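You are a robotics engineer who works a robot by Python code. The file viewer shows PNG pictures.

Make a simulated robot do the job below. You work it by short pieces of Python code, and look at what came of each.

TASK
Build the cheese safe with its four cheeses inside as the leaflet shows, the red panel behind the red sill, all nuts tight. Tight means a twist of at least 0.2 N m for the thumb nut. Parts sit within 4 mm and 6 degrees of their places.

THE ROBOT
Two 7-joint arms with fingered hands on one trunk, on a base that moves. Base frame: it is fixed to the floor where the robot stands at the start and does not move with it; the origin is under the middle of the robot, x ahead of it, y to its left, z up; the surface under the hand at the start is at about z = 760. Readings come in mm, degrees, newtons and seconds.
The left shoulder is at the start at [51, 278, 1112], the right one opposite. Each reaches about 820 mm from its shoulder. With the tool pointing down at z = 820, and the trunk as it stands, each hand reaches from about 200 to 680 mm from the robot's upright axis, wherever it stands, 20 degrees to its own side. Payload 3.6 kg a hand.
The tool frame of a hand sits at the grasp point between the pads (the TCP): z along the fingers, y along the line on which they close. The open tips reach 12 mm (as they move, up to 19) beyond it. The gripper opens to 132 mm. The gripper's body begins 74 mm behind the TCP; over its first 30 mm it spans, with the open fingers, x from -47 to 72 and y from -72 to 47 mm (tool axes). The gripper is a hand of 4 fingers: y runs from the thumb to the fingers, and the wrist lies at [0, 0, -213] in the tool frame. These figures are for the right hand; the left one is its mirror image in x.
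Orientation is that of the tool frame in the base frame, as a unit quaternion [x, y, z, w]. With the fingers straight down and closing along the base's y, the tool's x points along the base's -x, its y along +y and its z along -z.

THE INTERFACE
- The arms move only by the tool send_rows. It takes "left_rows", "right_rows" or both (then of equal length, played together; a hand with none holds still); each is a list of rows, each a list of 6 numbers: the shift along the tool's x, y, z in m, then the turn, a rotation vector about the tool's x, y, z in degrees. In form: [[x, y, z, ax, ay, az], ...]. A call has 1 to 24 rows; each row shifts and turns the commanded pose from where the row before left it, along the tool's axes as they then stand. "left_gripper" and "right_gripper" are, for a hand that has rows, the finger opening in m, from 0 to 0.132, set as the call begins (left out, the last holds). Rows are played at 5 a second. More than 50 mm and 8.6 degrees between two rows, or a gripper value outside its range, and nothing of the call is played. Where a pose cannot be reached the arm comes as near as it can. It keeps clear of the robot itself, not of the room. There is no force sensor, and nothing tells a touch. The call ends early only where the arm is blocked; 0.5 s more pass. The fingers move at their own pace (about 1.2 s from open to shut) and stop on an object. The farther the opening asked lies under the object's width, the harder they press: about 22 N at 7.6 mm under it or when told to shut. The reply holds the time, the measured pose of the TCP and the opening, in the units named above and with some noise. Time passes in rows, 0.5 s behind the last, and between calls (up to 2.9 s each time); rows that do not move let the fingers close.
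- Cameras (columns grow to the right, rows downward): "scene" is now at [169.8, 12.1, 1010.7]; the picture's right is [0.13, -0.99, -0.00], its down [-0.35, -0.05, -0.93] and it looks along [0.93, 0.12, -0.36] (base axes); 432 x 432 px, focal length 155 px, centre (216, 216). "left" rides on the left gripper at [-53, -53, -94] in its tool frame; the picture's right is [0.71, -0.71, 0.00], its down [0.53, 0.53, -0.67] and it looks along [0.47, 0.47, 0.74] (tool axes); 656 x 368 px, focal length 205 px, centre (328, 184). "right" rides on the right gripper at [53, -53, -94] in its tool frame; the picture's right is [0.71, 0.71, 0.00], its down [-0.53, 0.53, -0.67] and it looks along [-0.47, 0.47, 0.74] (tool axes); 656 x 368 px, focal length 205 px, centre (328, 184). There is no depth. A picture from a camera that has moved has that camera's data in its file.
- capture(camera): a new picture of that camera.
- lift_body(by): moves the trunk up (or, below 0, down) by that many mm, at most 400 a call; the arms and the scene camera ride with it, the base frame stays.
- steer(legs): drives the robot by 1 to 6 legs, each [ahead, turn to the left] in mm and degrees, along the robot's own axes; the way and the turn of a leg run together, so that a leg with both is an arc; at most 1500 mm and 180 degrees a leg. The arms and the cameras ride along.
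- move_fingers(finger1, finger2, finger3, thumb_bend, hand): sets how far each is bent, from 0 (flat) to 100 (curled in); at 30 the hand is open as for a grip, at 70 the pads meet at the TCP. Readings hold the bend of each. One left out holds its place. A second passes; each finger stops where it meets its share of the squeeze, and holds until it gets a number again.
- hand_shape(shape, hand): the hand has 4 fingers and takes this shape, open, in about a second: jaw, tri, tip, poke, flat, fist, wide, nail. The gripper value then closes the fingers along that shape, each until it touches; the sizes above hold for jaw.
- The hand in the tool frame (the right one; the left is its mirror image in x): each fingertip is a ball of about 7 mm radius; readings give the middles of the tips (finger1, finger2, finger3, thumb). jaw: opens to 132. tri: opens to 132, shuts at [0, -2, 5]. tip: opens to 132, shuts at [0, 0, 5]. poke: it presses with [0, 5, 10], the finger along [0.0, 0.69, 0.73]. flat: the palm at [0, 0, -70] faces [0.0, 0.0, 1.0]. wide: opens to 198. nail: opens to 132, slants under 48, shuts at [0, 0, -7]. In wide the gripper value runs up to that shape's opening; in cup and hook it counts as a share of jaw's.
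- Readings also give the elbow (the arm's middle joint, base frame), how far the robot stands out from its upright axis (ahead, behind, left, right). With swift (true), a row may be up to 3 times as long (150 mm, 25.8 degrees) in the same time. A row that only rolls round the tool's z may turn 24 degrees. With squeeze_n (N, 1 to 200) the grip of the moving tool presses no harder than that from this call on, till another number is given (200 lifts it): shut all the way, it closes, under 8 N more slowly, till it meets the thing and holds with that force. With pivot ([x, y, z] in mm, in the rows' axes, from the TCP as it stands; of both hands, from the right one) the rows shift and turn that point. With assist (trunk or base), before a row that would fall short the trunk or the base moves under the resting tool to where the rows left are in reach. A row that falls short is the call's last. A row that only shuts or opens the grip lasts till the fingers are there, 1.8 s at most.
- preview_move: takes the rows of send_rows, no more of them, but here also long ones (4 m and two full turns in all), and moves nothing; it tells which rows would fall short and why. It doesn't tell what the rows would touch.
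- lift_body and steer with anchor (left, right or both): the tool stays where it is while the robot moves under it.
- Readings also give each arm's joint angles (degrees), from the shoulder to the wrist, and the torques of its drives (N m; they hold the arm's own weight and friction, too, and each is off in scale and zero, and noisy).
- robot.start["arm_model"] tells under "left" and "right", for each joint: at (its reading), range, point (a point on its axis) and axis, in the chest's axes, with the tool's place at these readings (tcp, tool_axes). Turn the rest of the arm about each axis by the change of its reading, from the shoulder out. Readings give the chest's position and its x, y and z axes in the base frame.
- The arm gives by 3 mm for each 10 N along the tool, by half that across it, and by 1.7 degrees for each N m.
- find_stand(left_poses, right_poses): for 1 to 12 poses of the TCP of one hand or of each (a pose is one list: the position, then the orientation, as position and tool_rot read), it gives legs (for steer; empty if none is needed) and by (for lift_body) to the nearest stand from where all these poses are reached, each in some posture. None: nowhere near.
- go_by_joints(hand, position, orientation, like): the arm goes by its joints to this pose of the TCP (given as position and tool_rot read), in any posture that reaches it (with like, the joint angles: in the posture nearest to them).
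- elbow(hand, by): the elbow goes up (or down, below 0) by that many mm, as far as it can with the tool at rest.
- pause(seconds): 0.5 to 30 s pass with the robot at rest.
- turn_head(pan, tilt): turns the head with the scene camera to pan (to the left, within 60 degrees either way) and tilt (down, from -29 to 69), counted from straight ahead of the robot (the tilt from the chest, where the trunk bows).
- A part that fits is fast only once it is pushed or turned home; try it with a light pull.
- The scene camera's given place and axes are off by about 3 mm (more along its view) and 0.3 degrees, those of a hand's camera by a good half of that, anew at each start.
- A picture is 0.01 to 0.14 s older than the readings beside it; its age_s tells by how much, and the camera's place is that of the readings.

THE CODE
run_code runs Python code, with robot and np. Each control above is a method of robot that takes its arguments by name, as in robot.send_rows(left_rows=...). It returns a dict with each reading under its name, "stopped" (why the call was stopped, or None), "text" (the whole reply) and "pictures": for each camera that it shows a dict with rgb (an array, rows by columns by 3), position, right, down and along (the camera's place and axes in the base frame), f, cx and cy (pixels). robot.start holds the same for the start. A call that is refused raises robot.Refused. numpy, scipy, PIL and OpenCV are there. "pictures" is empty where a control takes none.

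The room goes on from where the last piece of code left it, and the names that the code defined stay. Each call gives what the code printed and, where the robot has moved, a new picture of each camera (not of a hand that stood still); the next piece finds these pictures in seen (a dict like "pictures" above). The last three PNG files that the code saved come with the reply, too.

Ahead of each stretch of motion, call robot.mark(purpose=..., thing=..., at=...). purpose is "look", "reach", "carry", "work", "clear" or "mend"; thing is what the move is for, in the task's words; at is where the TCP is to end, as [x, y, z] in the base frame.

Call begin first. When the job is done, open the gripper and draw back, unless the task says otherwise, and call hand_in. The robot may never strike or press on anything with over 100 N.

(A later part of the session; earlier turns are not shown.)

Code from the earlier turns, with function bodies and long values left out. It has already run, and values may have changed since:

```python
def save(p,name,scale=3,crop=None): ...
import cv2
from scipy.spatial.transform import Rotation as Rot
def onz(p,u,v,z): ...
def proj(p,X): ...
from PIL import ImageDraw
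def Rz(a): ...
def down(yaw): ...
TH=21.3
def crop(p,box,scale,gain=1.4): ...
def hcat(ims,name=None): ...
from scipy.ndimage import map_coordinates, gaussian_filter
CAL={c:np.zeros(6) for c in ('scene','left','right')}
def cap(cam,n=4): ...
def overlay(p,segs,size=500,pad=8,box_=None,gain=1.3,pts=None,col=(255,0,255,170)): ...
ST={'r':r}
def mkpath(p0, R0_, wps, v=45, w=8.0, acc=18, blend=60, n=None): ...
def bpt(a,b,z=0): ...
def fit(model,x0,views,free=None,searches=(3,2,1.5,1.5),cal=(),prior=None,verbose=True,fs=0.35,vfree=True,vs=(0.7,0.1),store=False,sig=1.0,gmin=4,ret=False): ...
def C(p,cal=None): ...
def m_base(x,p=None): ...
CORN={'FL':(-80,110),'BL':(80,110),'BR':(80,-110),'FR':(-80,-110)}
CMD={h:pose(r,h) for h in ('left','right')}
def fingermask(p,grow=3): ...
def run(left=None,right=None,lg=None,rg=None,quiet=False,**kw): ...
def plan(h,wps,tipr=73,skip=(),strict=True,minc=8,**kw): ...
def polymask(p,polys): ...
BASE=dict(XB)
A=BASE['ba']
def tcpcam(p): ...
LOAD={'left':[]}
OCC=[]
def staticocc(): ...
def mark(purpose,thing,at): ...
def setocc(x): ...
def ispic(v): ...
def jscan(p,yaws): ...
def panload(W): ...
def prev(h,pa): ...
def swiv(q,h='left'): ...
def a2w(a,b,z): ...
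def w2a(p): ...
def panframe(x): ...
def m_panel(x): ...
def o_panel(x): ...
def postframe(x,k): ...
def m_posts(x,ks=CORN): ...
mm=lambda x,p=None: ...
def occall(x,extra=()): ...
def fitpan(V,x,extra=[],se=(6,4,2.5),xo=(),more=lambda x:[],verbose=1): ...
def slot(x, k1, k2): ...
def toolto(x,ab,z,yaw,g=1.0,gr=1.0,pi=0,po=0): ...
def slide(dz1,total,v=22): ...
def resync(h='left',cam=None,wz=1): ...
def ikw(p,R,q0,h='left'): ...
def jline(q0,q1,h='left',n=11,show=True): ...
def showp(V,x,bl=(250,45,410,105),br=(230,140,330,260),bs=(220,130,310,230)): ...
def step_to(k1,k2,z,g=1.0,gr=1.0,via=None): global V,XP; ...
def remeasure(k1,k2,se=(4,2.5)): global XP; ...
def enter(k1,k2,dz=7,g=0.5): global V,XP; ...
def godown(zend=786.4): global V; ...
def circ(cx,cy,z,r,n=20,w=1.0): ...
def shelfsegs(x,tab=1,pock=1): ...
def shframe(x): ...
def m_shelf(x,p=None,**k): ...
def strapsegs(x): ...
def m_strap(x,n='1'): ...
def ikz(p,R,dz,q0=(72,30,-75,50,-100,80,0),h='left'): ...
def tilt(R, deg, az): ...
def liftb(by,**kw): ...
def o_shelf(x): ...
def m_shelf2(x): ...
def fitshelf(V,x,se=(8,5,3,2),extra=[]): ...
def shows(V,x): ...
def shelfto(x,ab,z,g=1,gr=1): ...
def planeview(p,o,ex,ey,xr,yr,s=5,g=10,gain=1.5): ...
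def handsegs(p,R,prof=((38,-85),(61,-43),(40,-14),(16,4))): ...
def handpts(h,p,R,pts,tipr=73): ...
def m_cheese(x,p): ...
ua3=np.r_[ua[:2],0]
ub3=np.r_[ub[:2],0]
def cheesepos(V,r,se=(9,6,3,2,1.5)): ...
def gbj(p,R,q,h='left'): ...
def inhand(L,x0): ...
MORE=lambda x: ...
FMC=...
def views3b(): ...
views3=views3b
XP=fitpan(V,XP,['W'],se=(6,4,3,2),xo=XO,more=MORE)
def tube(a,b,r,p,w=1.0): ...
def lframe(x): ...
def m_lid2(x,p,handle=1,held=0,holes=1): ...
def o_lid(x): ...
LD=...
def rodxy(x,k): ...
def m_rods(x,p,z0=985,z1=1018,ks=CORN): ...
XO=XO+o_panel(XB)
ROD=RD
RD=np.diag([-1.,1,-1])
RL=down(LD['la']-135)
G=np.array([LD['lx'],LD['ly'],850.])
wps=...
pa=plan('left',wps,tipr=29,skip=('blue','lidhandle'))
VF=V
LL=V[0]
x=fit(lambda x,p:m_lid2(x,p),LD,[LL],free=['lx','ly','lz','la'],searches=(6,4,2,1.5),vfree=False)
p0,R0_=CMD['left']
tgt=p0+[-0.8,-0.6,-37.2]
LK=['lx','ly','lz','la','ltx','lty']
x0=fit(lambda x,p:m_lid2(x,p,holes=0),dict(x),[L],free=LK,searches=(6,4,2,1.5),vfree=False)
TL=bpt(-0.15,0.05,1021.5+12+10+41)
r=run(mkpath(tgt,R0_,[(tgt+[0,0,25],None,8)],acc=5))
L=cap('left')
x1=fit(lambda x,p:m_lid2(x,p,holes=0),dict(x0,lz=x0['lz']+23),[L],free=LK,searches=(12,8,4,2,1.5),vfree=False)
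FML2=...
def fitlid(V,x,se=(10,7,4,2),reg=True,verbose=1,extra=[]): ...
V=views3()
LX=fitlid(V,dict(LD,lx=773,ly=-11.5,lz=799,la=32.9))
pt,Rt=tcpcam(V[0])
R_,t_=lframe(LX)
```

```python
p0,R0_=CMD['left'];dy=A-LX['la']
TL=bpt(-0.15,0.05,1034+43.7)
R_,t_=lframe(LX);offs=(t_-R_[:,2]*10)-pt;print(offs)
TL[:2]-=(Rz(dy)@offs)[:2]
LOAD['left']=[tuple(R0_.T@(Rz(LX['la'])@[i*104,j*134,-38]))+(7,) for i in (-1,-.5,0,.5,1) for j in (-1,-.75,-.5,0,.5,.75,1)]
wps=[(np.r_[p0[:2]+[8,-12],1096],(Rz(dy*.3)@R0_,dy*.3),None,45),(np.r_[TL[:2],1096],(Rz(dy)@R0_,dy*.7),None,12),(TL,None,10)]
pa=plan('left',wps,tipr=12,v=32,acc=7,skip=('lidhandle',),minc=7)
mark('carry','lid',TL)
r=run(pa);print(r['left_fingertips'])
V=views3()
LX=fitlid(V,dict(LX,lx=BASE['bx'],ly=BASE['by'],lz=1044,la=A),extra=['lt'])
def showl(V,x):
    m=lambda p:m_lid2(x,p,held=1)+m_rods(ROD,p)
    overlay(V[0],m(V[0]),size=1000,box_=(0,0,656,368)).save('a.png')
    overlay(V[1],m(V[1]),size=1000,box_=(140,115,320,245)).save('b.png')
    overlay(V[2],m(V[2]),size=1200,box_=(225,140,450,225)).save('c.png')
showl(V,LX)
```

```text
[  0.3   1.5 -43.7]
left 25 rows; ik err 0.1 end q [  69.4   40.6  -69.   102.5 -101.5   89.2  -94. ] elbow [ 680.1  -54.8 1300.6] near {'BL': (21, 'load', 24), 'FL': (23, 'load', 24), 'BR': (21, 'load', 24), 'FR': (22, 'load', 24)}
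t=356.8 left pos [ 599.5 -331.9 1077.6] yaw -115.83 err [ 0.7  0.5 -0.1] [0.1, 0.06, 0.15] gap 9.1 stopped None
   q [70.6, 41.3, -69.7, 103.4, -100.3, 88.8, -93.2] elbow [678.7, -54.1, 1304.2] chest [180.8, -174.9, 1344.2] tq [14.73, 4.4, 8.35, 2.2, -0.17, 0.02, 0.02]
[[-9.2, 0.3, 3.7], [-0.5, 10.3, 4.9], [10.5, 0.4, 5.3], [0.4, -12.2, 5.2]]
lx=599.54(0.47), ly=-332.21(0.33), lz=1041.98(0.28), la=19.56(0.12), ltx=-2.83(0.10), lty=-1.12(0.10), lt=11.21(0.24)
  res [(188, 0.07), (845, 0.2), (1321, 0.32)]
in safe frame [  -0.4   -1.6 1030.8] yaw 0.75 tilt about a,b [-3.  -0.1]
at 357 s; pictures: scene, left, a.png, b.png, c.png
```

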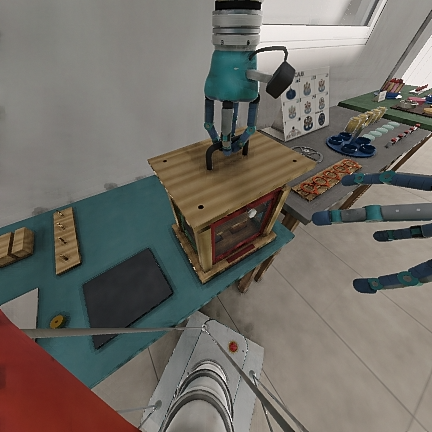

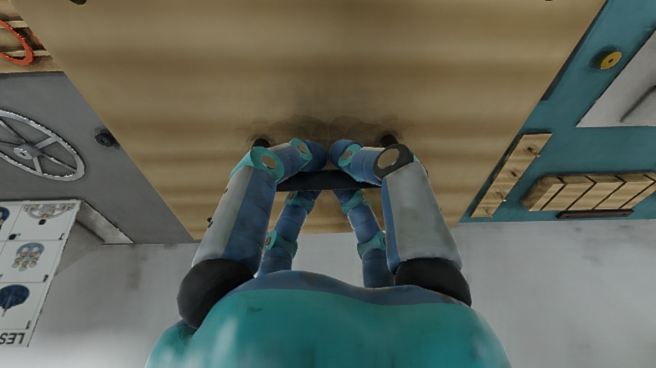

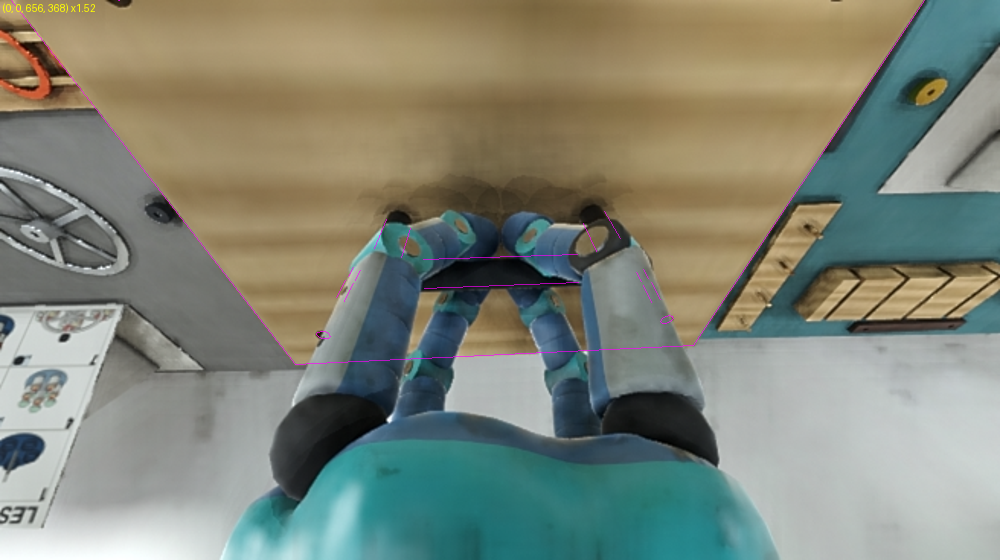

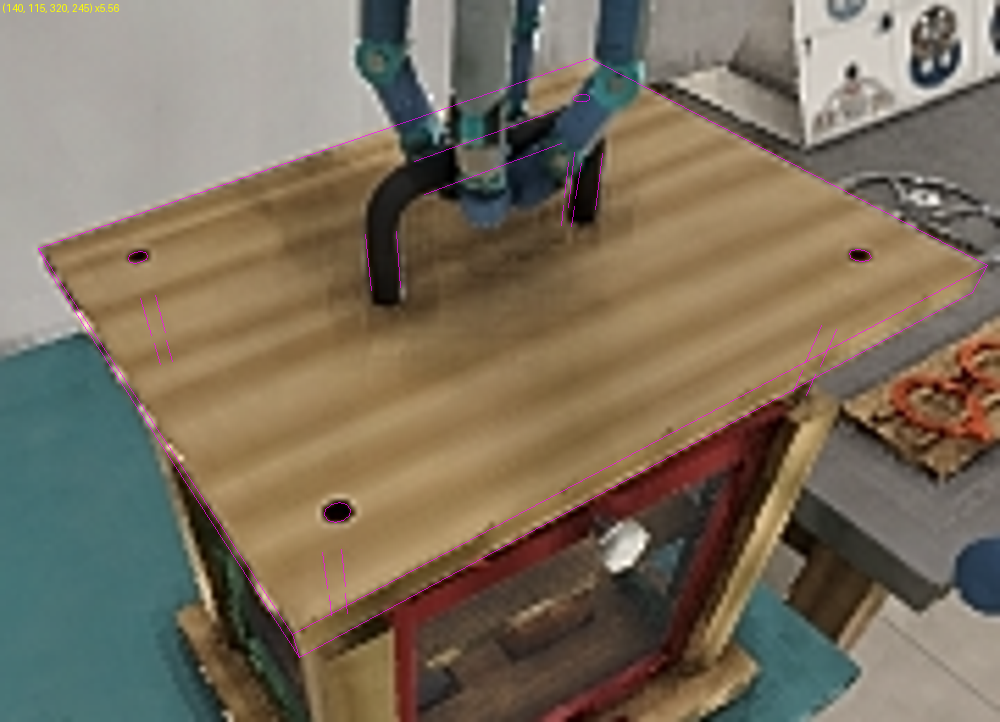

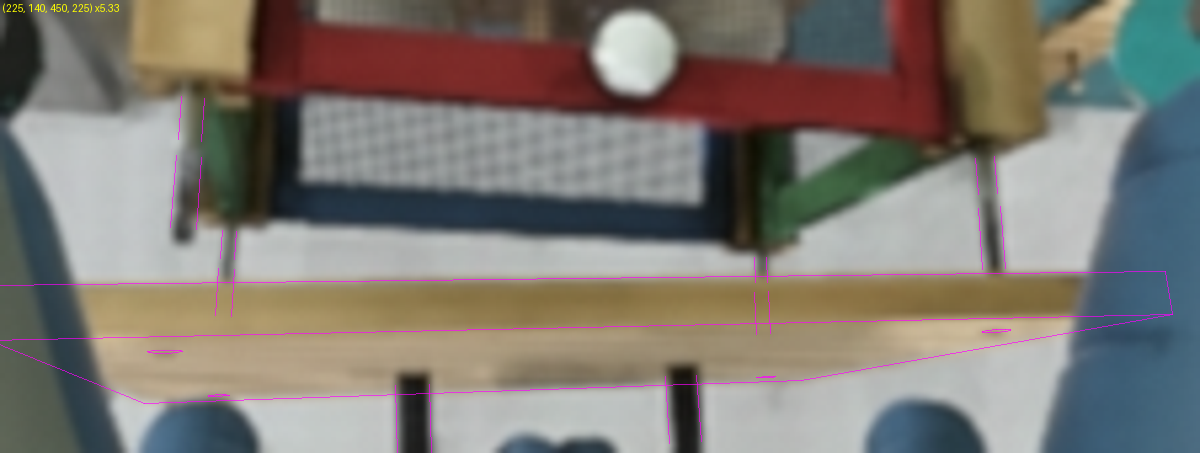

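```python
def depthpts(p,U):
    pc=C(p);o=pc['position'];D=((U[:,0:1]-pc['cx'])*pc['right']+(U[:,1:2]-pc['cy'])*pc['down'])/pc['f']+pc['along'];out=[]
    n=np.array([np.cos(np.radians(TH)),np.sin(np.radians(TH)),0])
    for d in D:
        ts=[2500/np.linalg.norm(d)]
        if d@n>1e-3:ts.append((960-o@n)/(d@n))
        if d[2]<-1e-3:
            t=(770-o[2])/d[2];X=o+t*d;ts.append(t if X@n>295 else -o[2]/d[2])
        out.append(o+min(ts)*d)
    return np.array(out)
def transfer(Pref,P,mask,prior=(2,0.2),verbose=True):
    g=lambda p:cv2.cvtColor(np.asarray(p['rgb'],np.float32),cv2.COLOR_RGB2GRAY)
    def nrm(a):
        a=gaussian_filter(a,0.6);m=gaussian_filter(a,6);s=np.sqrt(gaussian_filter((a-m)**2,6))+4;return np.clip(128+45*(a-m)/s,0,255).astype(np.uint8)
    a,b=nrm(g(Pref)),nrm(g(P))
    U=cv2.goodFeaturesToTrack(np.clip(g(Pref),0,255).astype(np.uint8),500,0.01,4,mask=(~mask).astype(np.uint8))
    U2,st,er=cv2.calcOpticalFlowPyrLK(a,b,U,None,winSize=(11,11),maxLevel=1,criteria=(3,40,0.002));ok=(st[:,0]==1)&(er[:,0]<12)
    U=U[ok,0].astype(float)+.5;U2=U2[ok,0].astype(float)+.5;X=depthpts(Pref,U);d=np.zeros(6)
    base={k:v for k,v in P.items() if k not in('d','cor')}
    f=lambda d:(proj(C(dict(base,d=d)),X)-U2)
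    ps=np.array([prior[0]]*3+[prior[1]]*3)
    for it in range(8):
        r0=f(d);J=np.stack([(f(d+np.eye(6)[k]*.01)-r0).ravel()/.01 for k in range(6)],1)
        s=max(0.08,1.5*np.median(np.linalg.norm(r0,axis=1)));w=np.repeat(1/(1+(np.linalg.norm(r0,axis=1)/s)**2),2)/0.15**2
        H=J.T@(J*w[:,None])+np.diag(1/ps**2);d=d-np.linalg.solve(H,J.T@(w*r0.ravel())+d/ps**2)
    if verbose:print('transfer',len(U),'res',round(np.median(np.linalg.norm(f(d),axis=1)),3),'d',np.round(d,2).tolist(),'sd',np.round(np.sqrt(np.diag(np.linalg.inv(H))),2).tolist())
    P['d']=d;return U
PREF=VF[1];PREF['vs']=(1.5,.15)
OCC[:]=[(R_,c,(12.5,12.5,h[2])) if h[2]==100 else (R_,c,h) for R_,c,h in staticocc()]+XO
for v in VF:v['vs']=(1.5,.15)
fit(lambda y,p:m_base(BASE)+m_posts(XP)+m_rods(ROD,p),{},VF[1:],free=[],searches=(4,2.5,1.5,1.5),store=True,verbose=2)
SMASK=polymask(PREF,[[(0,70),(150,150),(178,185),(160,235),(105,262),(70,215),(0,150)],[(0,300),(140,432),(0,432)],[(0,318),(215,305),(290,432),(130,432)],[(303,160),(432,160),(432,305),(303,305)],[(140,130),(190,0),(310,0),(325,175),(285,200),(190,245)]])
U=transfer(PREF,V[1],SMASK);print(np.round(V[1]['d'],2))
im=crop(V[1],(0,0,432,432),2);dr=ImageDraw.Draw(im)
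for u in U:dr.ellipse([u[0]*2-2,u[1]*2-2,u[0]*2+2,u[1]*2+2],outline=(255,0,255))
im.save('a.png')
```

```text
res [(627, 0.23), (957, 0.3)]
   view 0 scene [0.18, 0.24, -0.16, 0.04, -0.01, -0.03]
   view 1 right [-0.21, -0.05, -0.49, -0.0, -0.02, 0.05]
transfer 224 res 0.219 d [0.01, 0.11, -0.13, 0.02, 0.0, -0.03] sd [0.13, 0.14, 0.08, 0.01, 0.01, 0.01]
[ 0.   0.1 -0.1  0.   0.  -0. ]
at 357 s; pictures: a.png
```

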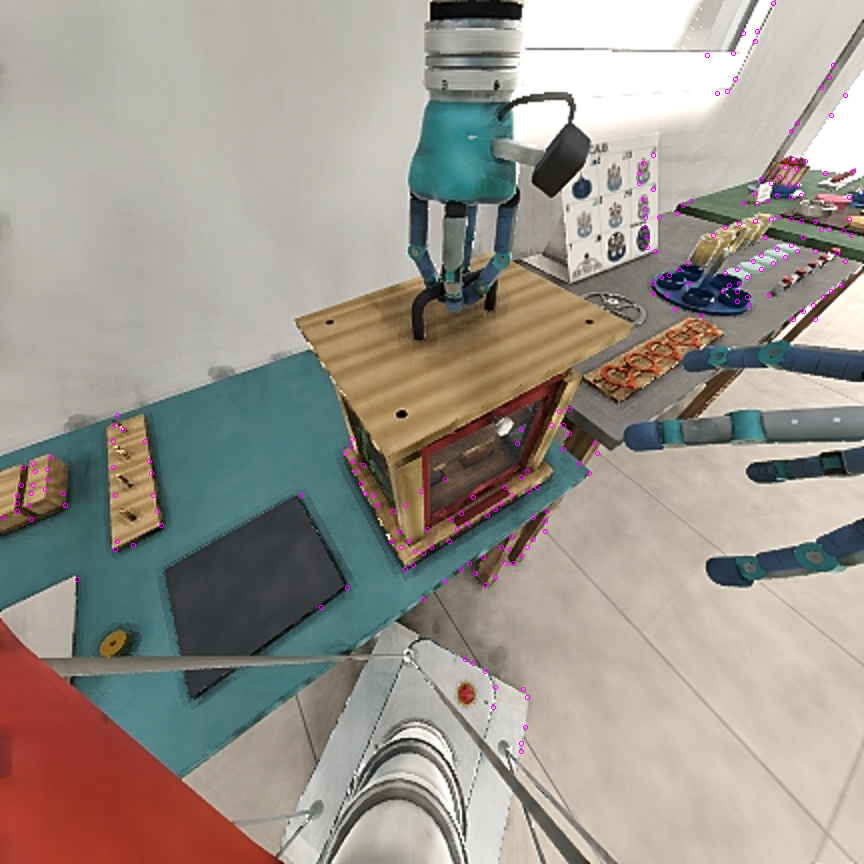

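```python
DS=np.array([0.1,0.17,-0.15,0.03,0,-0.03]);CAL['scene']=CAL['scene']+DS
for q in (PREF,):q['d']=q['d']-DS
def fitlid(V,x,se=(5,3,2),verbose=1,extra=[]):
    V[0]['mask']=FML2;V[0]['vs']=(1.5,.15);V[1]['vs']=(.15,.015);V[2]['vs']=(1.5,.15);V[1].pop('d',None)
    def oc(x):OCC[:]=[(R_,c,(12.5,12.5,h[2])) if h[2]==100 else (R_,c,h) for R_,c,h in staticocc()]+XO+o_lid(x)
    stat=lambda p:[] if p['cam']=='left' else m_base(BASE)+m_posts(XP)+[(a,b,n,3*w) for a,b,n,w in m_rods(ROD,p)]
    oc(x);fit(lambda y,p:stat(p),{},V[1:],free=[],searches=(4,2.5,1.5),store=True,verbose=0)
    x=fit(lambda y,p:m_lid2(y,p,held=1),x,V,free=LK,searches=se,vfree=False,verbose=0);oc(x)
    x=fit(lambda y,p:stat(p)+m_lid2(y,p,held=1),x,V,free=LK+extra,searches=(2.5,2,1.5),store=True,verbose=verbose,prior={'lt':1.5,'ll':1,'lw':1})
    R,t_=lframe(x);print('centre',np.round(w2a(t_-R[:,2]*x['lt']),2),'yaw',round(x['la']-A,2),'tilt about a,b',np.round(Rz(-A)@[x['ltx'],x['lty'],0],2)[:2])
    for k,(a,b) in CORN.items():
        h=t_+R@[a,b,-x['lt']];c=rodxy(ROD,k);print('  ',k,np.round(w2a(h)-w2a(np.r_[c[:2],1021.5]),2).tolist(),end='')
    print();return x
LX=fitlid(V,LX,extra=['lt','ll','lw'])
def holecent(p,X,z,rad=5):
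    pc=C(p);u,v=proj(pc,X);g=np.asarray(p['rgb'],np.float32).mean(2);i0,j0=int(v),int(u);w=g[i0-rad:i0+rad+1,j0-rad:j0+rad+1]
    bg=np.median(w);m=np.clip(bg*0.85-w,0,None);ii,jj=np.mgrid[i0-rad:i0+rad+1,j0-rad:j0+rad+1]
    return onz(pc,(m*jj).sum()/m.sum()+.5,(m*ii).sum()/m.sum()+.5,z)
def holecheck(V,x):
    R,t_=lframe(x)
    for k in ('FL','BL','FR'):
        X=t_+R@[*CORN[k],0];print(k,'hole centroid minus model',np.round(w2a(holecent(V[1],X,X[2]))-w2a(X),2).tolist())
holecheck(V,LX)
```

```text
lx=599.42(0.42), ly=-332.29(0.28), lz=1042.04(0.24), la=19.59(0.11), ltx=-2.75(0.09), lty=-1.10(0.10), lt=11.31(0.23), ll=220.80(0.66), lw=280.79(0.57)
  res [(188, 0.07), (838, 0.21), (1312, 0.33)]
centre [  -0.6   -1.6 1030.8] yaw 0.78 tilt about a,b [-3.  -0.2]
   FL [-1.94, -2.99, 3.4]   BL [-1.96, -0.73, 3.73]   BR [1.13, -0.41, 15.09]   FR [1.15, -2.68, 14.76]
FL hole centroid minus model [-0.05, -0.1, 0.0]
BL hole centroid minus model [3.13, -0.31, 0.0]
FR hole centroid minus model [0.24, 0.15, 0.0]
at 357 s; pictures: none, as the robot has not moved
```

```python
def holecheck(V,x):
    R,t_=lframe(x);o=[]
    for k in ('FL','BL','FR'):
        X=t_+R@[*CORN[k],0];o.append((k,np.round(w2a(holecent(V[1],X,X[2],3 if k!='FL' else 4))-w2a(X),2)[:2].tolist()))
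    print('hole centroid minus model',o)
def lidmove(x,z,g=1,gy=1,da=0,db=0):
    R,t_=lframe(x);c=t_-R[:,2]*x['lt'];tt=bpt(ROD['da'],ROD['db'],z)
    dR=Rz(gy*(A+ROD['dy']-x['la']))@Rot.from_rotvec(np.radians(da*ua3+db*ub3)).as_matrix()
    c2=np.r_[c[:2]+g*(tt[:2]-c[:2]),z];pc,Rc=CMD['left'];y=dict(x);tl=np.radians(da*ua3+db*ub3)
    y.update(lx=c2[0],ly=c2[1],lz=z+x['lt'],la=x['la']+gy*(A+ROD['dy']-x['la']),ltx=x['ltx']+np.degrees(tl[0]),lty=x['lty']+np.degrees(tl[1]))
    return c2+dR@(pc-c),dR@Rc,y
holecheck(V,LX)
pA,RA,LX=lidmove(LX,1027.5,g=0.9,da=2.0)
run(mkpath(*CMD['left'],[(pA,RA,3)],acc=3,n=3));print(ST['r']['left_fingertips'])
V=views3();LX=fitlid(V,LX);holecheck(V,LX);showl(V,LX)
```

```text
hole centroid minus model [('FL', [-0.05, -0.1]), ('BL', [0.66, -0.48]), ('FR', [0.22, 0.03])]
t=358.1 left pos [ 599.1 -331.9 1073.9] yaw -116.80 err [-0.1  0.5 -0.5] [-0.0, 0.01, -0.02] gap 10.4 stopped None
   q [71.0, 40.2, -70.2, 101.3, -99.2, 89.8, -95.1] elbow [679.4, -64.5, 1300.2] chest [180.8, -174.9, 1344.2] tq [15.48, 3.7, 8.17, 2.0, -0.14, 0.1, 0.03]
[[-6.9, -0.4, 3.3], [0.3, 8.8, 4.1], [9.2, -0.4, 4.0], [0.1, -10.0, 5.1]]
lx=599.67(0.31), ly=-331.40(0.23), lz=1041.44(0.22), la=16.71(0.11), ltx=-1.21(0.09), lty=-1.10(0.09)
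  res [(190, 0.07), (833, 0.2), (1287, 0.31)]
centre [   0.1   -0.6 1030.1] yaw -2.1 tilt about a,b [-1.5 -0.7]
   FL [4.26, 2.1, 4.82]   BL [4.14, -3.64, 6.8]   BR [-3.82, -3.42, 12.45]   FR [-3.7, 2.32, 10.47]
hole centroid minus model [('FL', [-0.05, -0.06]), ('BL', [0.9, -0.71]), ('FR', [0.38, -0.0])]
at 358 s; pictures: scene, left, a.png, b.png, c.png
```

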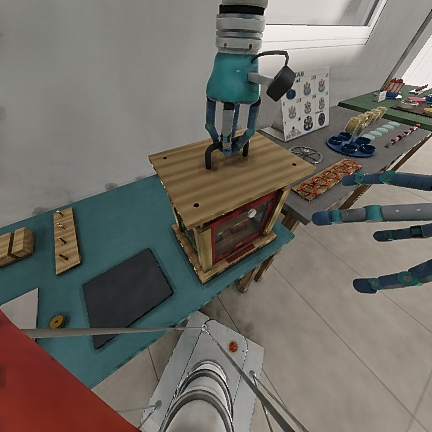

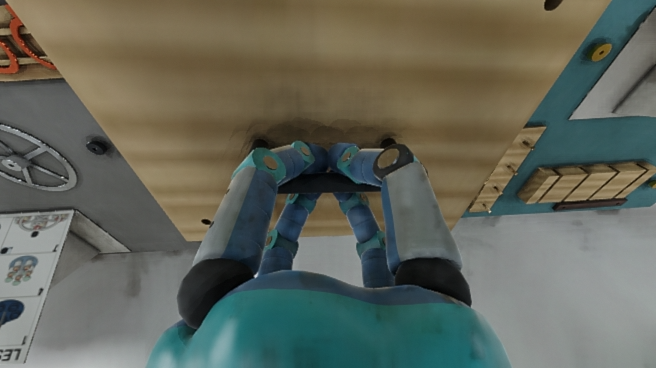

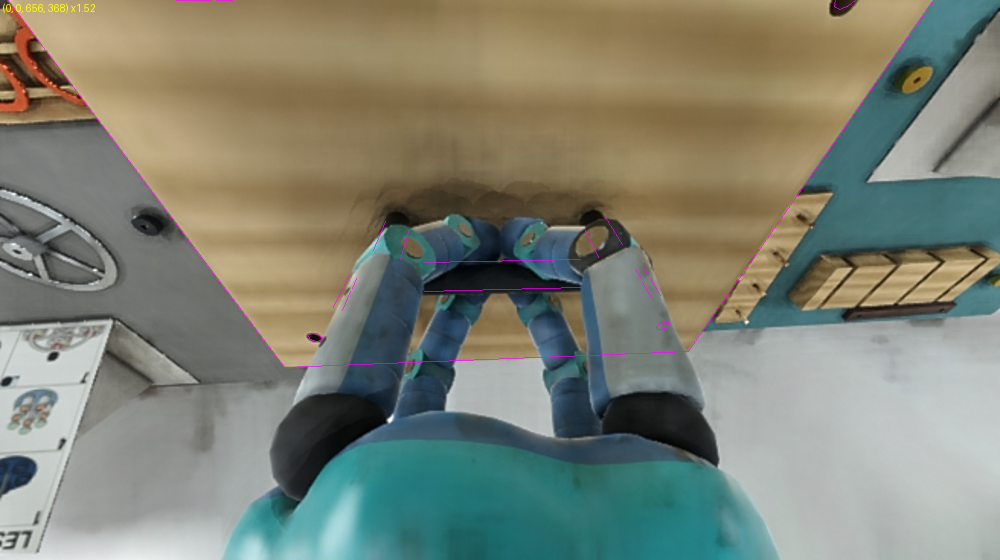

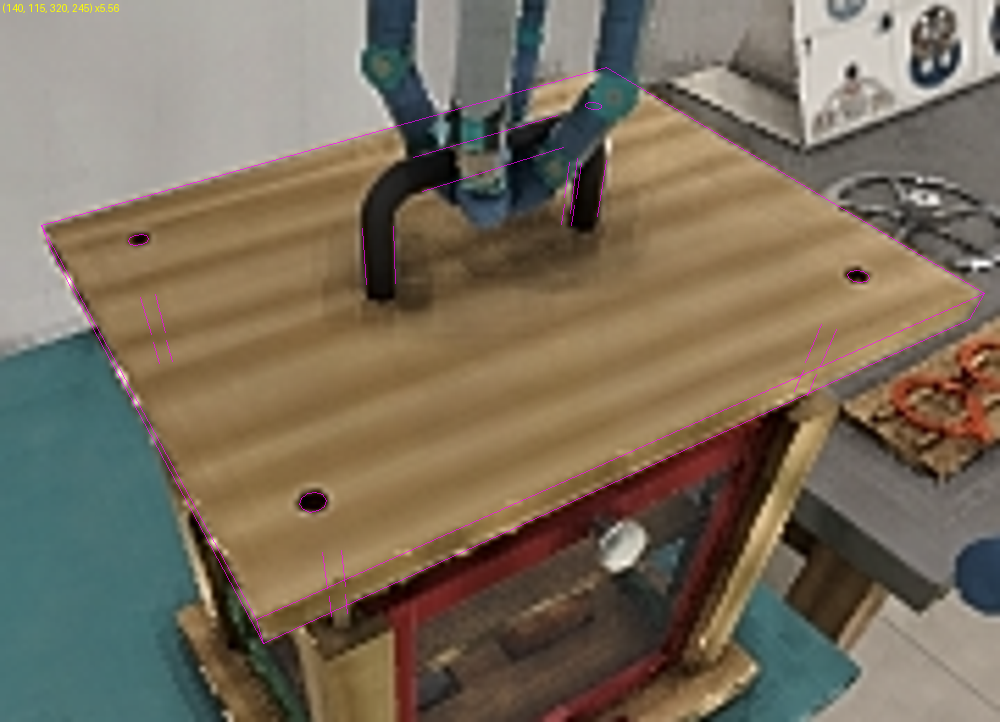

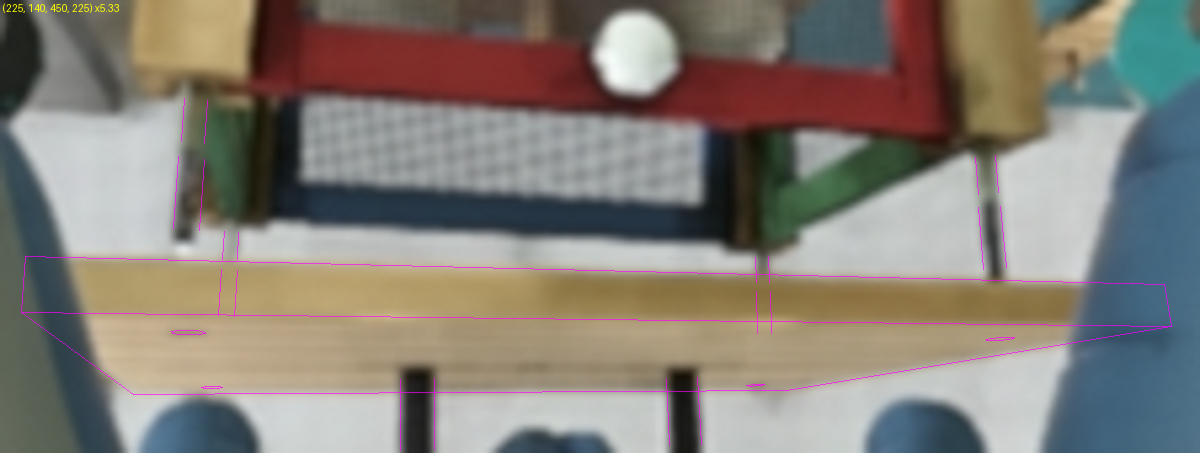

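```python
r=run([CMD['left']]*4,lg=0,squeeze_n=12);print(r['left_fingertips'],r['left_bend'])
V=views3();LX=fitlid(V,dict(LX,lz=LX['lz']+1),se=(8,5,3,2));holecheck(V,LX);showl(V,LX)
```

```text
t=359.4 left pos [ 599.  -331.9 1074. ] yaw -116.80 err [-0.2  0.5 -0.4] [-0.0, 0.01, -0.02] gap 7.3 stopped None
   q [71.0, 40.2, -70.2, 101.3, -99.2, 89.9, -95.1] elbow [679.4, -64.5, 1300.2] chest [180.8, -174.8, 1344.2] tq [15.25, 3.99, 8.34, 1.83, -0.14, 0.12, 0.02]
[[-5.6, -0.2, 3.0], [0.0, 7.0, 3.8], [6.4, 0.2, 4.4], [0.0, -7.5, 4.3]] [71.0, 71.0, 71.0, 67.0]
lx=599.03(0.32), ly=-330.95(0.23), lz=1040.57(0.22), la=20.21(0.11), ltx=0.82(0.08), lty=-0.16(0.09)
  res [(187, 0.07), (820, 0.19), (1301, 0.31)]
centre [  -0.4    0.5 1029.3] yaw 1.4 tilt about a,b [ 0.7 -0.4]
   FL [-3.01, -1.61, 8.53]   BL [-3.06, 2.36, 9.73]   BR [2.42, 2.45, 6.99]   FR [2.48, -1.53, 5.79]
hole centroid minus model [('FL', [-0.71, 0.3]), ('BL', [0.82, 0.14]), ('FR', [0.57, 0.58])]
at 359 s; pictures: scene, left, a.png, b.png, c.png
```

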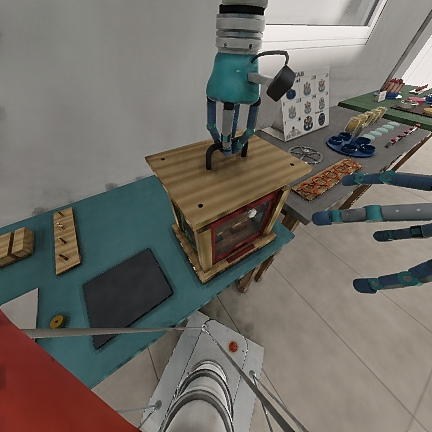

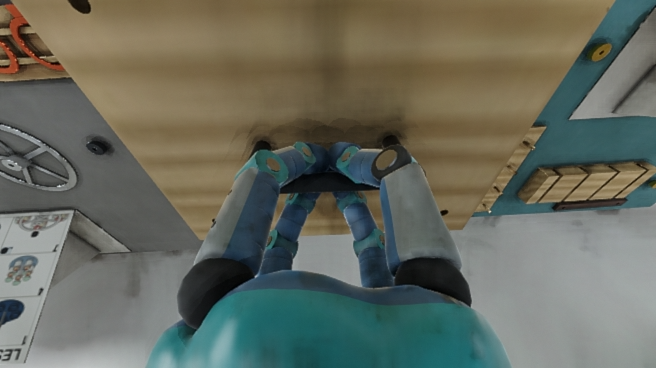

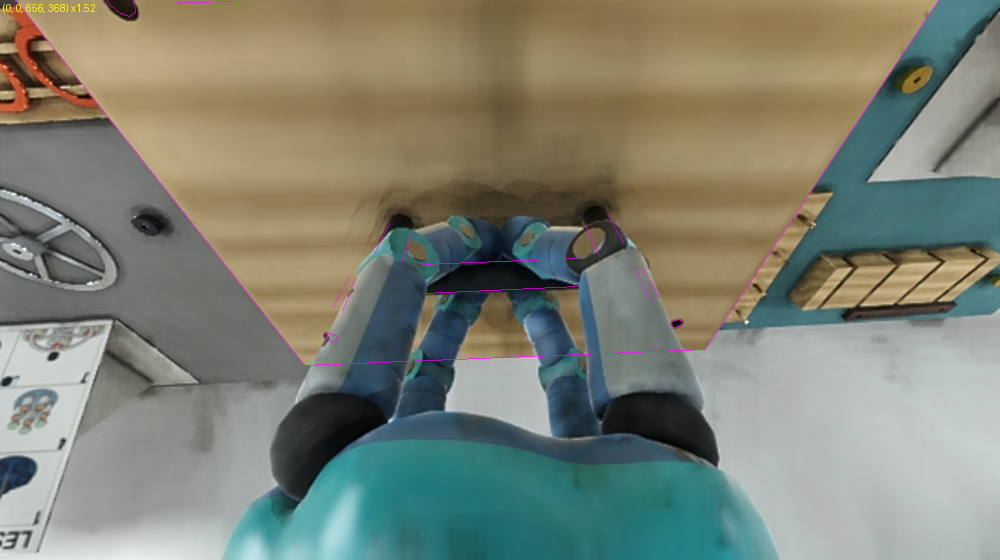

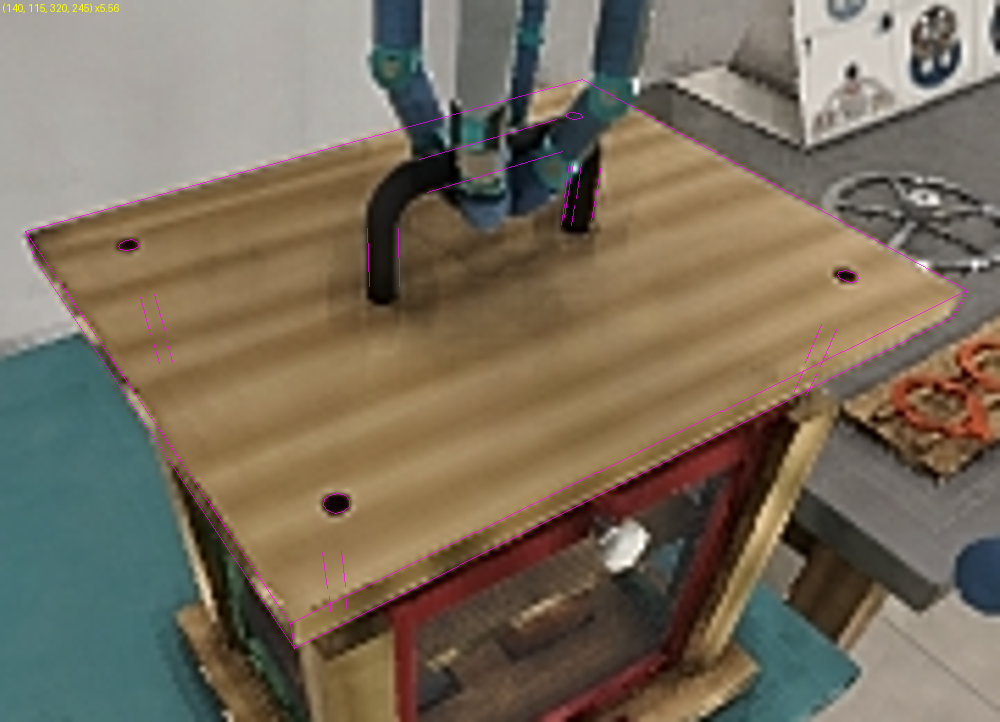

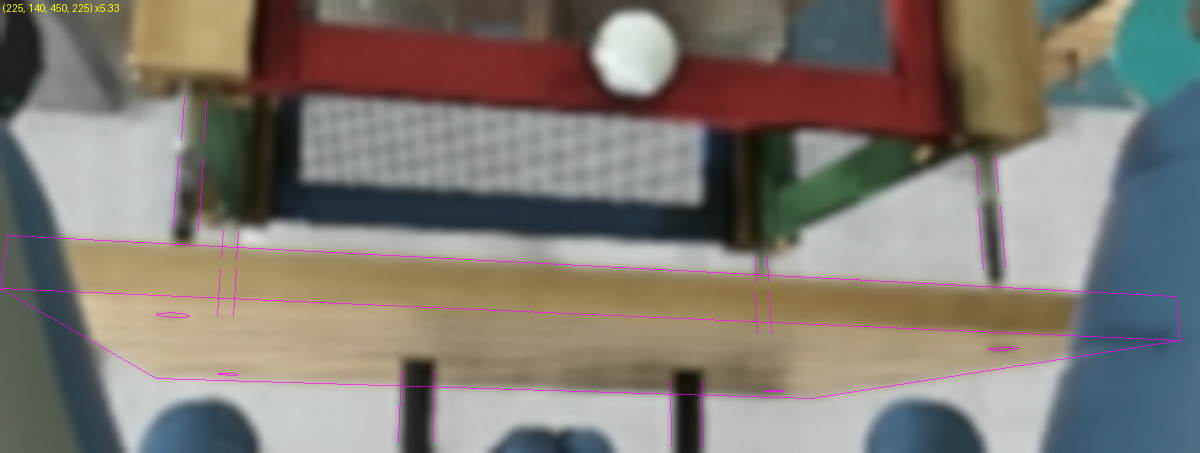

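```python
for t in (1.5,0.7):
    r=robot.pause(seconds=t);ST['r']=r;print(r['clock'],r['left_finger_gap'],r['left_fingertips'])
    V=views3();LX=fitlid(V,LX,se=(8,5,3,2),verbose=0);holecheck(V,LX)
```

```text
360.9 6.7 [[-4.2, -0.3, 3.8], [0.0, 7.0, 3.8], [6.4, 0.2, 4.4], [0.0, -7.5, 4.3]]
centre [   2.3    0.5 1026.6] yaw 2.43 tilt about a,b [ 1.4 -2.4]
   FL [-2.18, -3.05, 4.14]   BL [-2.47, 3.74, 10.85]   BR [7.08, 4.0, 6.03]   FR [7.36, -2.79, -0.68]
hole centroid minus model [('FL', [9.49, 0.1]), ('BL', [5.79, -3.57]), ('FR', [2.26, -11.16])]
361.6 6.7 [[-4.2, -0.3, 3.8], [0.0, 7.0, 3.8], [6.4, 0.2, 4.4], [0.0, -7.5, 4.3]]
centre [  -1.    -0.1 1026.8] yaw 0.36 tilt about a,b [ 1.4 -2.4]
   FL [-1.59, -0.71, 4.69]   BL [-1.73, 0.31, 11.33]   BR [-0.11, 0.38, 6.01]   FR [0.04, -0.64, -0.63]
hole centroid minus model [('FL', [9.36, -0.48]), ('BL', [4.4, -0.17]), ('FR', [4.48, -11.62])]
at 362 s; pictures: scene
```

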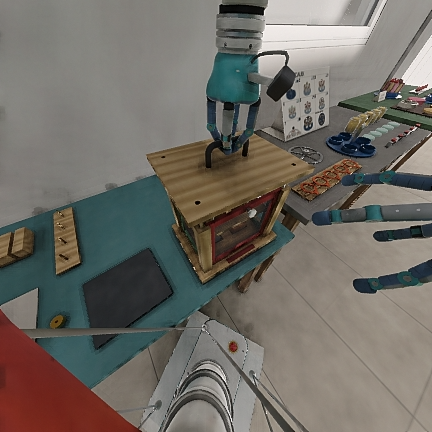

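```python
LX2=fitlid(V,dict(LX,lx=BASE['bx'],ly=BASE['by'],la=A-3,ltx=1,lty=-0.3,lz=1039),se=(8,5,3,2),verbose=1);holecheck(V,LX2);showl(V,LX2)
```

```text
lx=599.66(0.47), ly=-331.01(0.33), lz=1037.41(0.32), la=14.72(0.23), ltx=1.11(0.14), lty=-1.94(0.13)
  res [(16, 0.92), (654, 0.28), (1191, 0.34)]
centre [   0.5    0.1 1026.1] yaw -4.09 tilt about a,b [ 0.4 -2.2]
   FL [8.67, 5.49, 2.72]   BL [8.15, -5.87, 8.73]   BR [-7.4, -5.3, 6.5]   FR [-6.88, 6.06, 0.49]
hole centroid minus model [('FL', [2.28, -6.69]), ('BL', [-0.73, 3.87]), ('FR', [-7.33, 7.77])]
at 362 s; pictures: a.png, b.png, c.png
```

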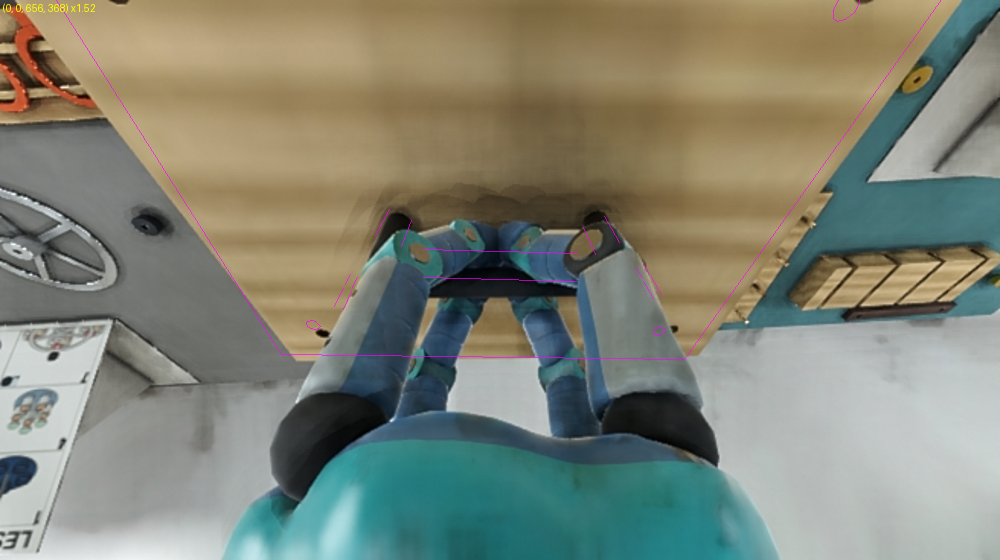

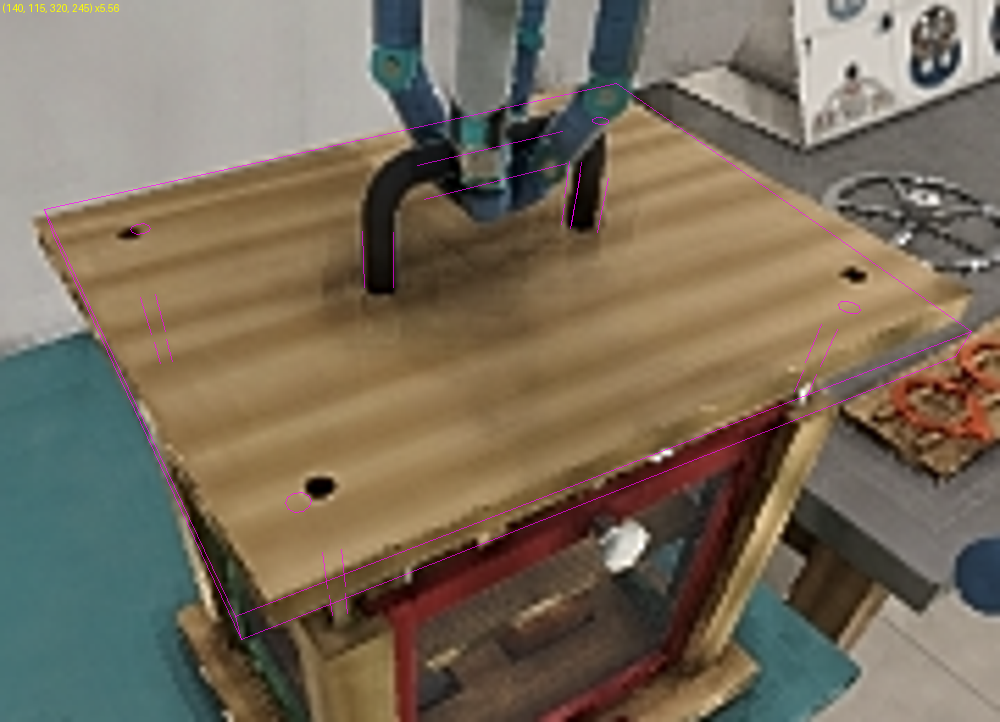

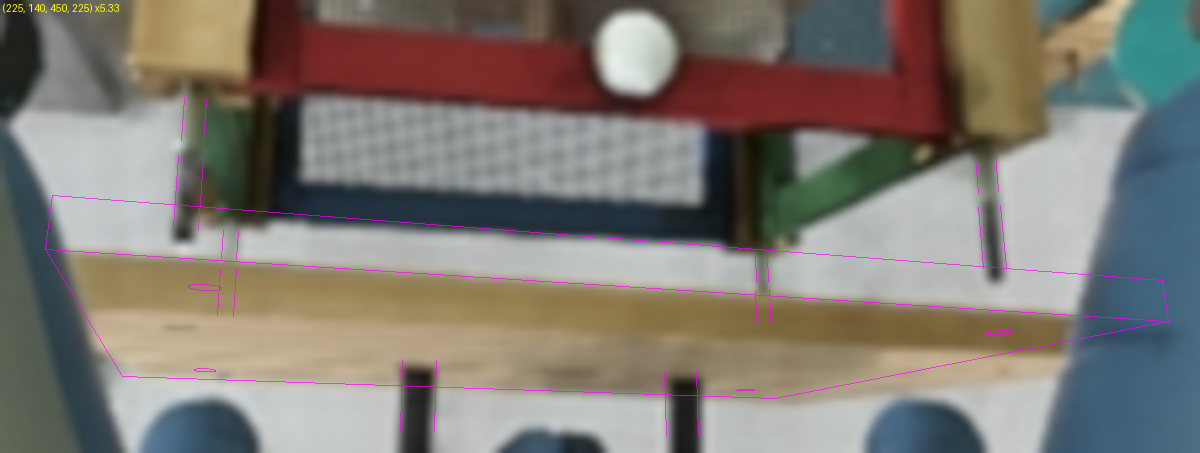

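```python
LX=fitlid(V,dict(LX,lx=BASE['bx'],ly=BASE['by'],la=A-1,ltx=0.6,lty=0.5,lz=1044.5),se=(5,3,2),verbose=1);holecheck(V,LX);showl(V,LX)
```

```text
lx=598.91(0.34), ly=-331.09(0.23), lz=1043.36(0.23), la=18.20(0.11), ltx=0.94(0.08), lty=0.83(0.09)
  res [(183, 0.07), (841, 0.21), (1291, 0.3)]
centre [  -0.8    0.5 1032. ] yaw -0.61 tilt about a,b [1.1 0.5]
   FL [0.5, 1.18, 13.45]   BL [0.49, -0.42, 12.06]   BR [-1.76, -0.37, 7.64]   FR [-1.75, 1.24, 9.04]
hole centroid minus model [('FL', [-0.55, 0.39]), ('BL', [0.37, 0.82]), ('FR', [0.06, 0.13])]
at 362 s; pictures: a.png, b.png, c.png
```

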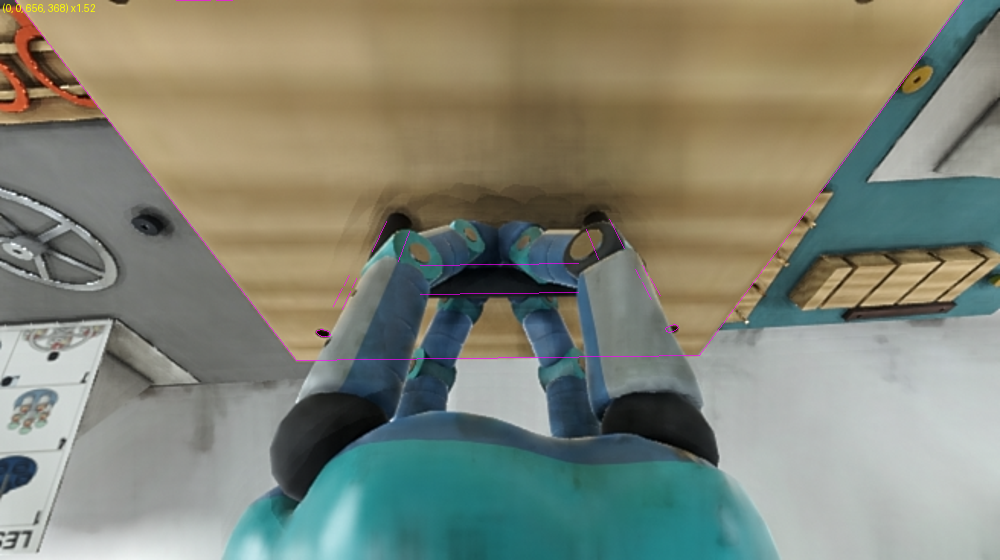

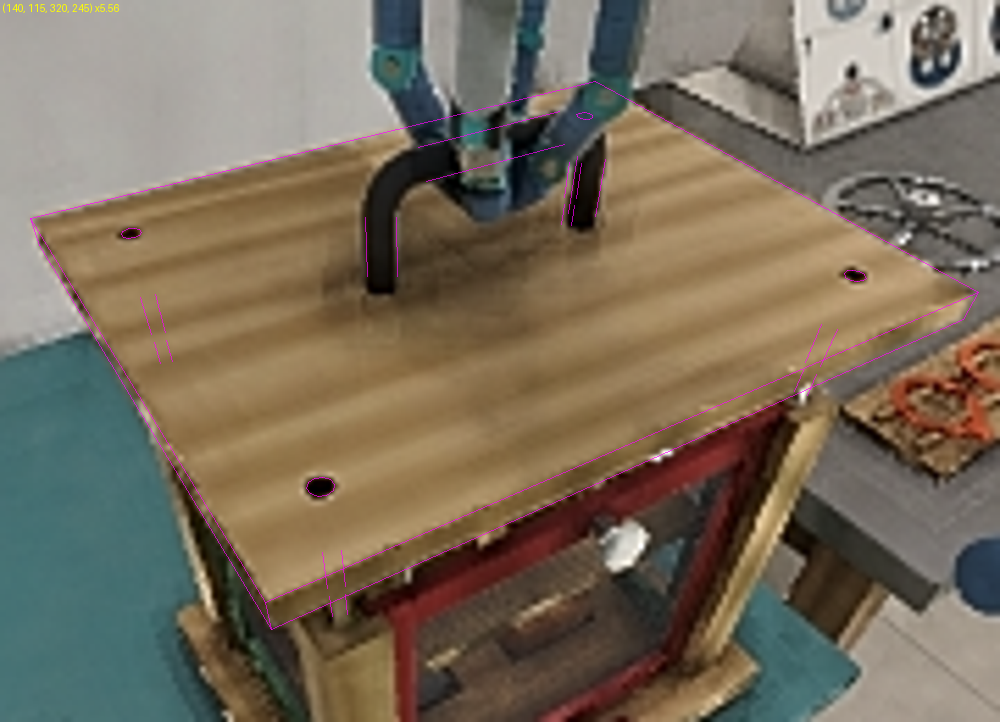

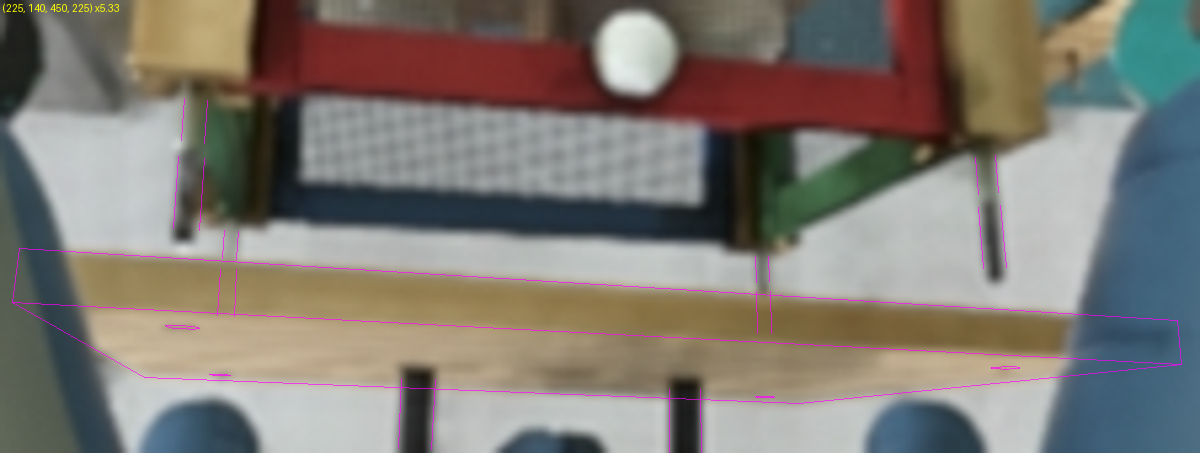

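```python
pA,RA,LX=lidmove(LX,1027.0,g=0.8,gy=0.95,da=-0.3)
pa=mkpath(*CMD['left'],[(pA,RA,2)],acc=2,n=4)
run(pa+[pa[-1]]*4);print(ST['r']['left_fingertips'])
V=views3();LX=fitlid(V,LX,se=(4,3,2));holecheck(V,LX);showl(V,LX)
```

```text
t=363.2 left pos [ 600.6 -333.7 1068.6] yaw -116.38 err [ 0.9 -1.3 -0.8] [0.38, 0.17, -0.16] gap 6.7 stopped None
   q [70.6, 40.0, -70.5, 100.5, -99.6, 89.4, -95.2] elbow [680.8, -61.3, 1300.4] chest [180.9, -174.8, 1344.2] tq [15.33, 3.87, 8.37, 1.91, -0.14, 0.09, 0.03]
[[-4.2, -0.3, 3.8], [0.0, 7.0, 3.8], [6.4, 0.2, 4.4], [0.0, -7.5, 4.3]]
lx=601.00(0.33), ly=-331.76(0.23), lz=1038.34(0.23), la=18.96(0.11), ltx=0.98(0.08), lty=0.74(0.09)
  res [(182, 0.06), (832, 0.19), (1306, 0.31)]
centre [   1.    -0.8 1027. ] yaw 0.15 tilt about a,b [1.2 0.4]
   FL [0.83, -1.17, 8.3]   BL [0.83, -0.67, 7.24]   BR [1.49, -0.63, 2.76]   FR [1.49, -1.13, 3.83]
hole centroid minus model [('FL', [-0.21, 0.36]), ('BL', [0.68, 0.4]), ('FR', [-0.16, 0.69])]
at 363 s; pictures: scene, left, a.png, b.png, c.png
```

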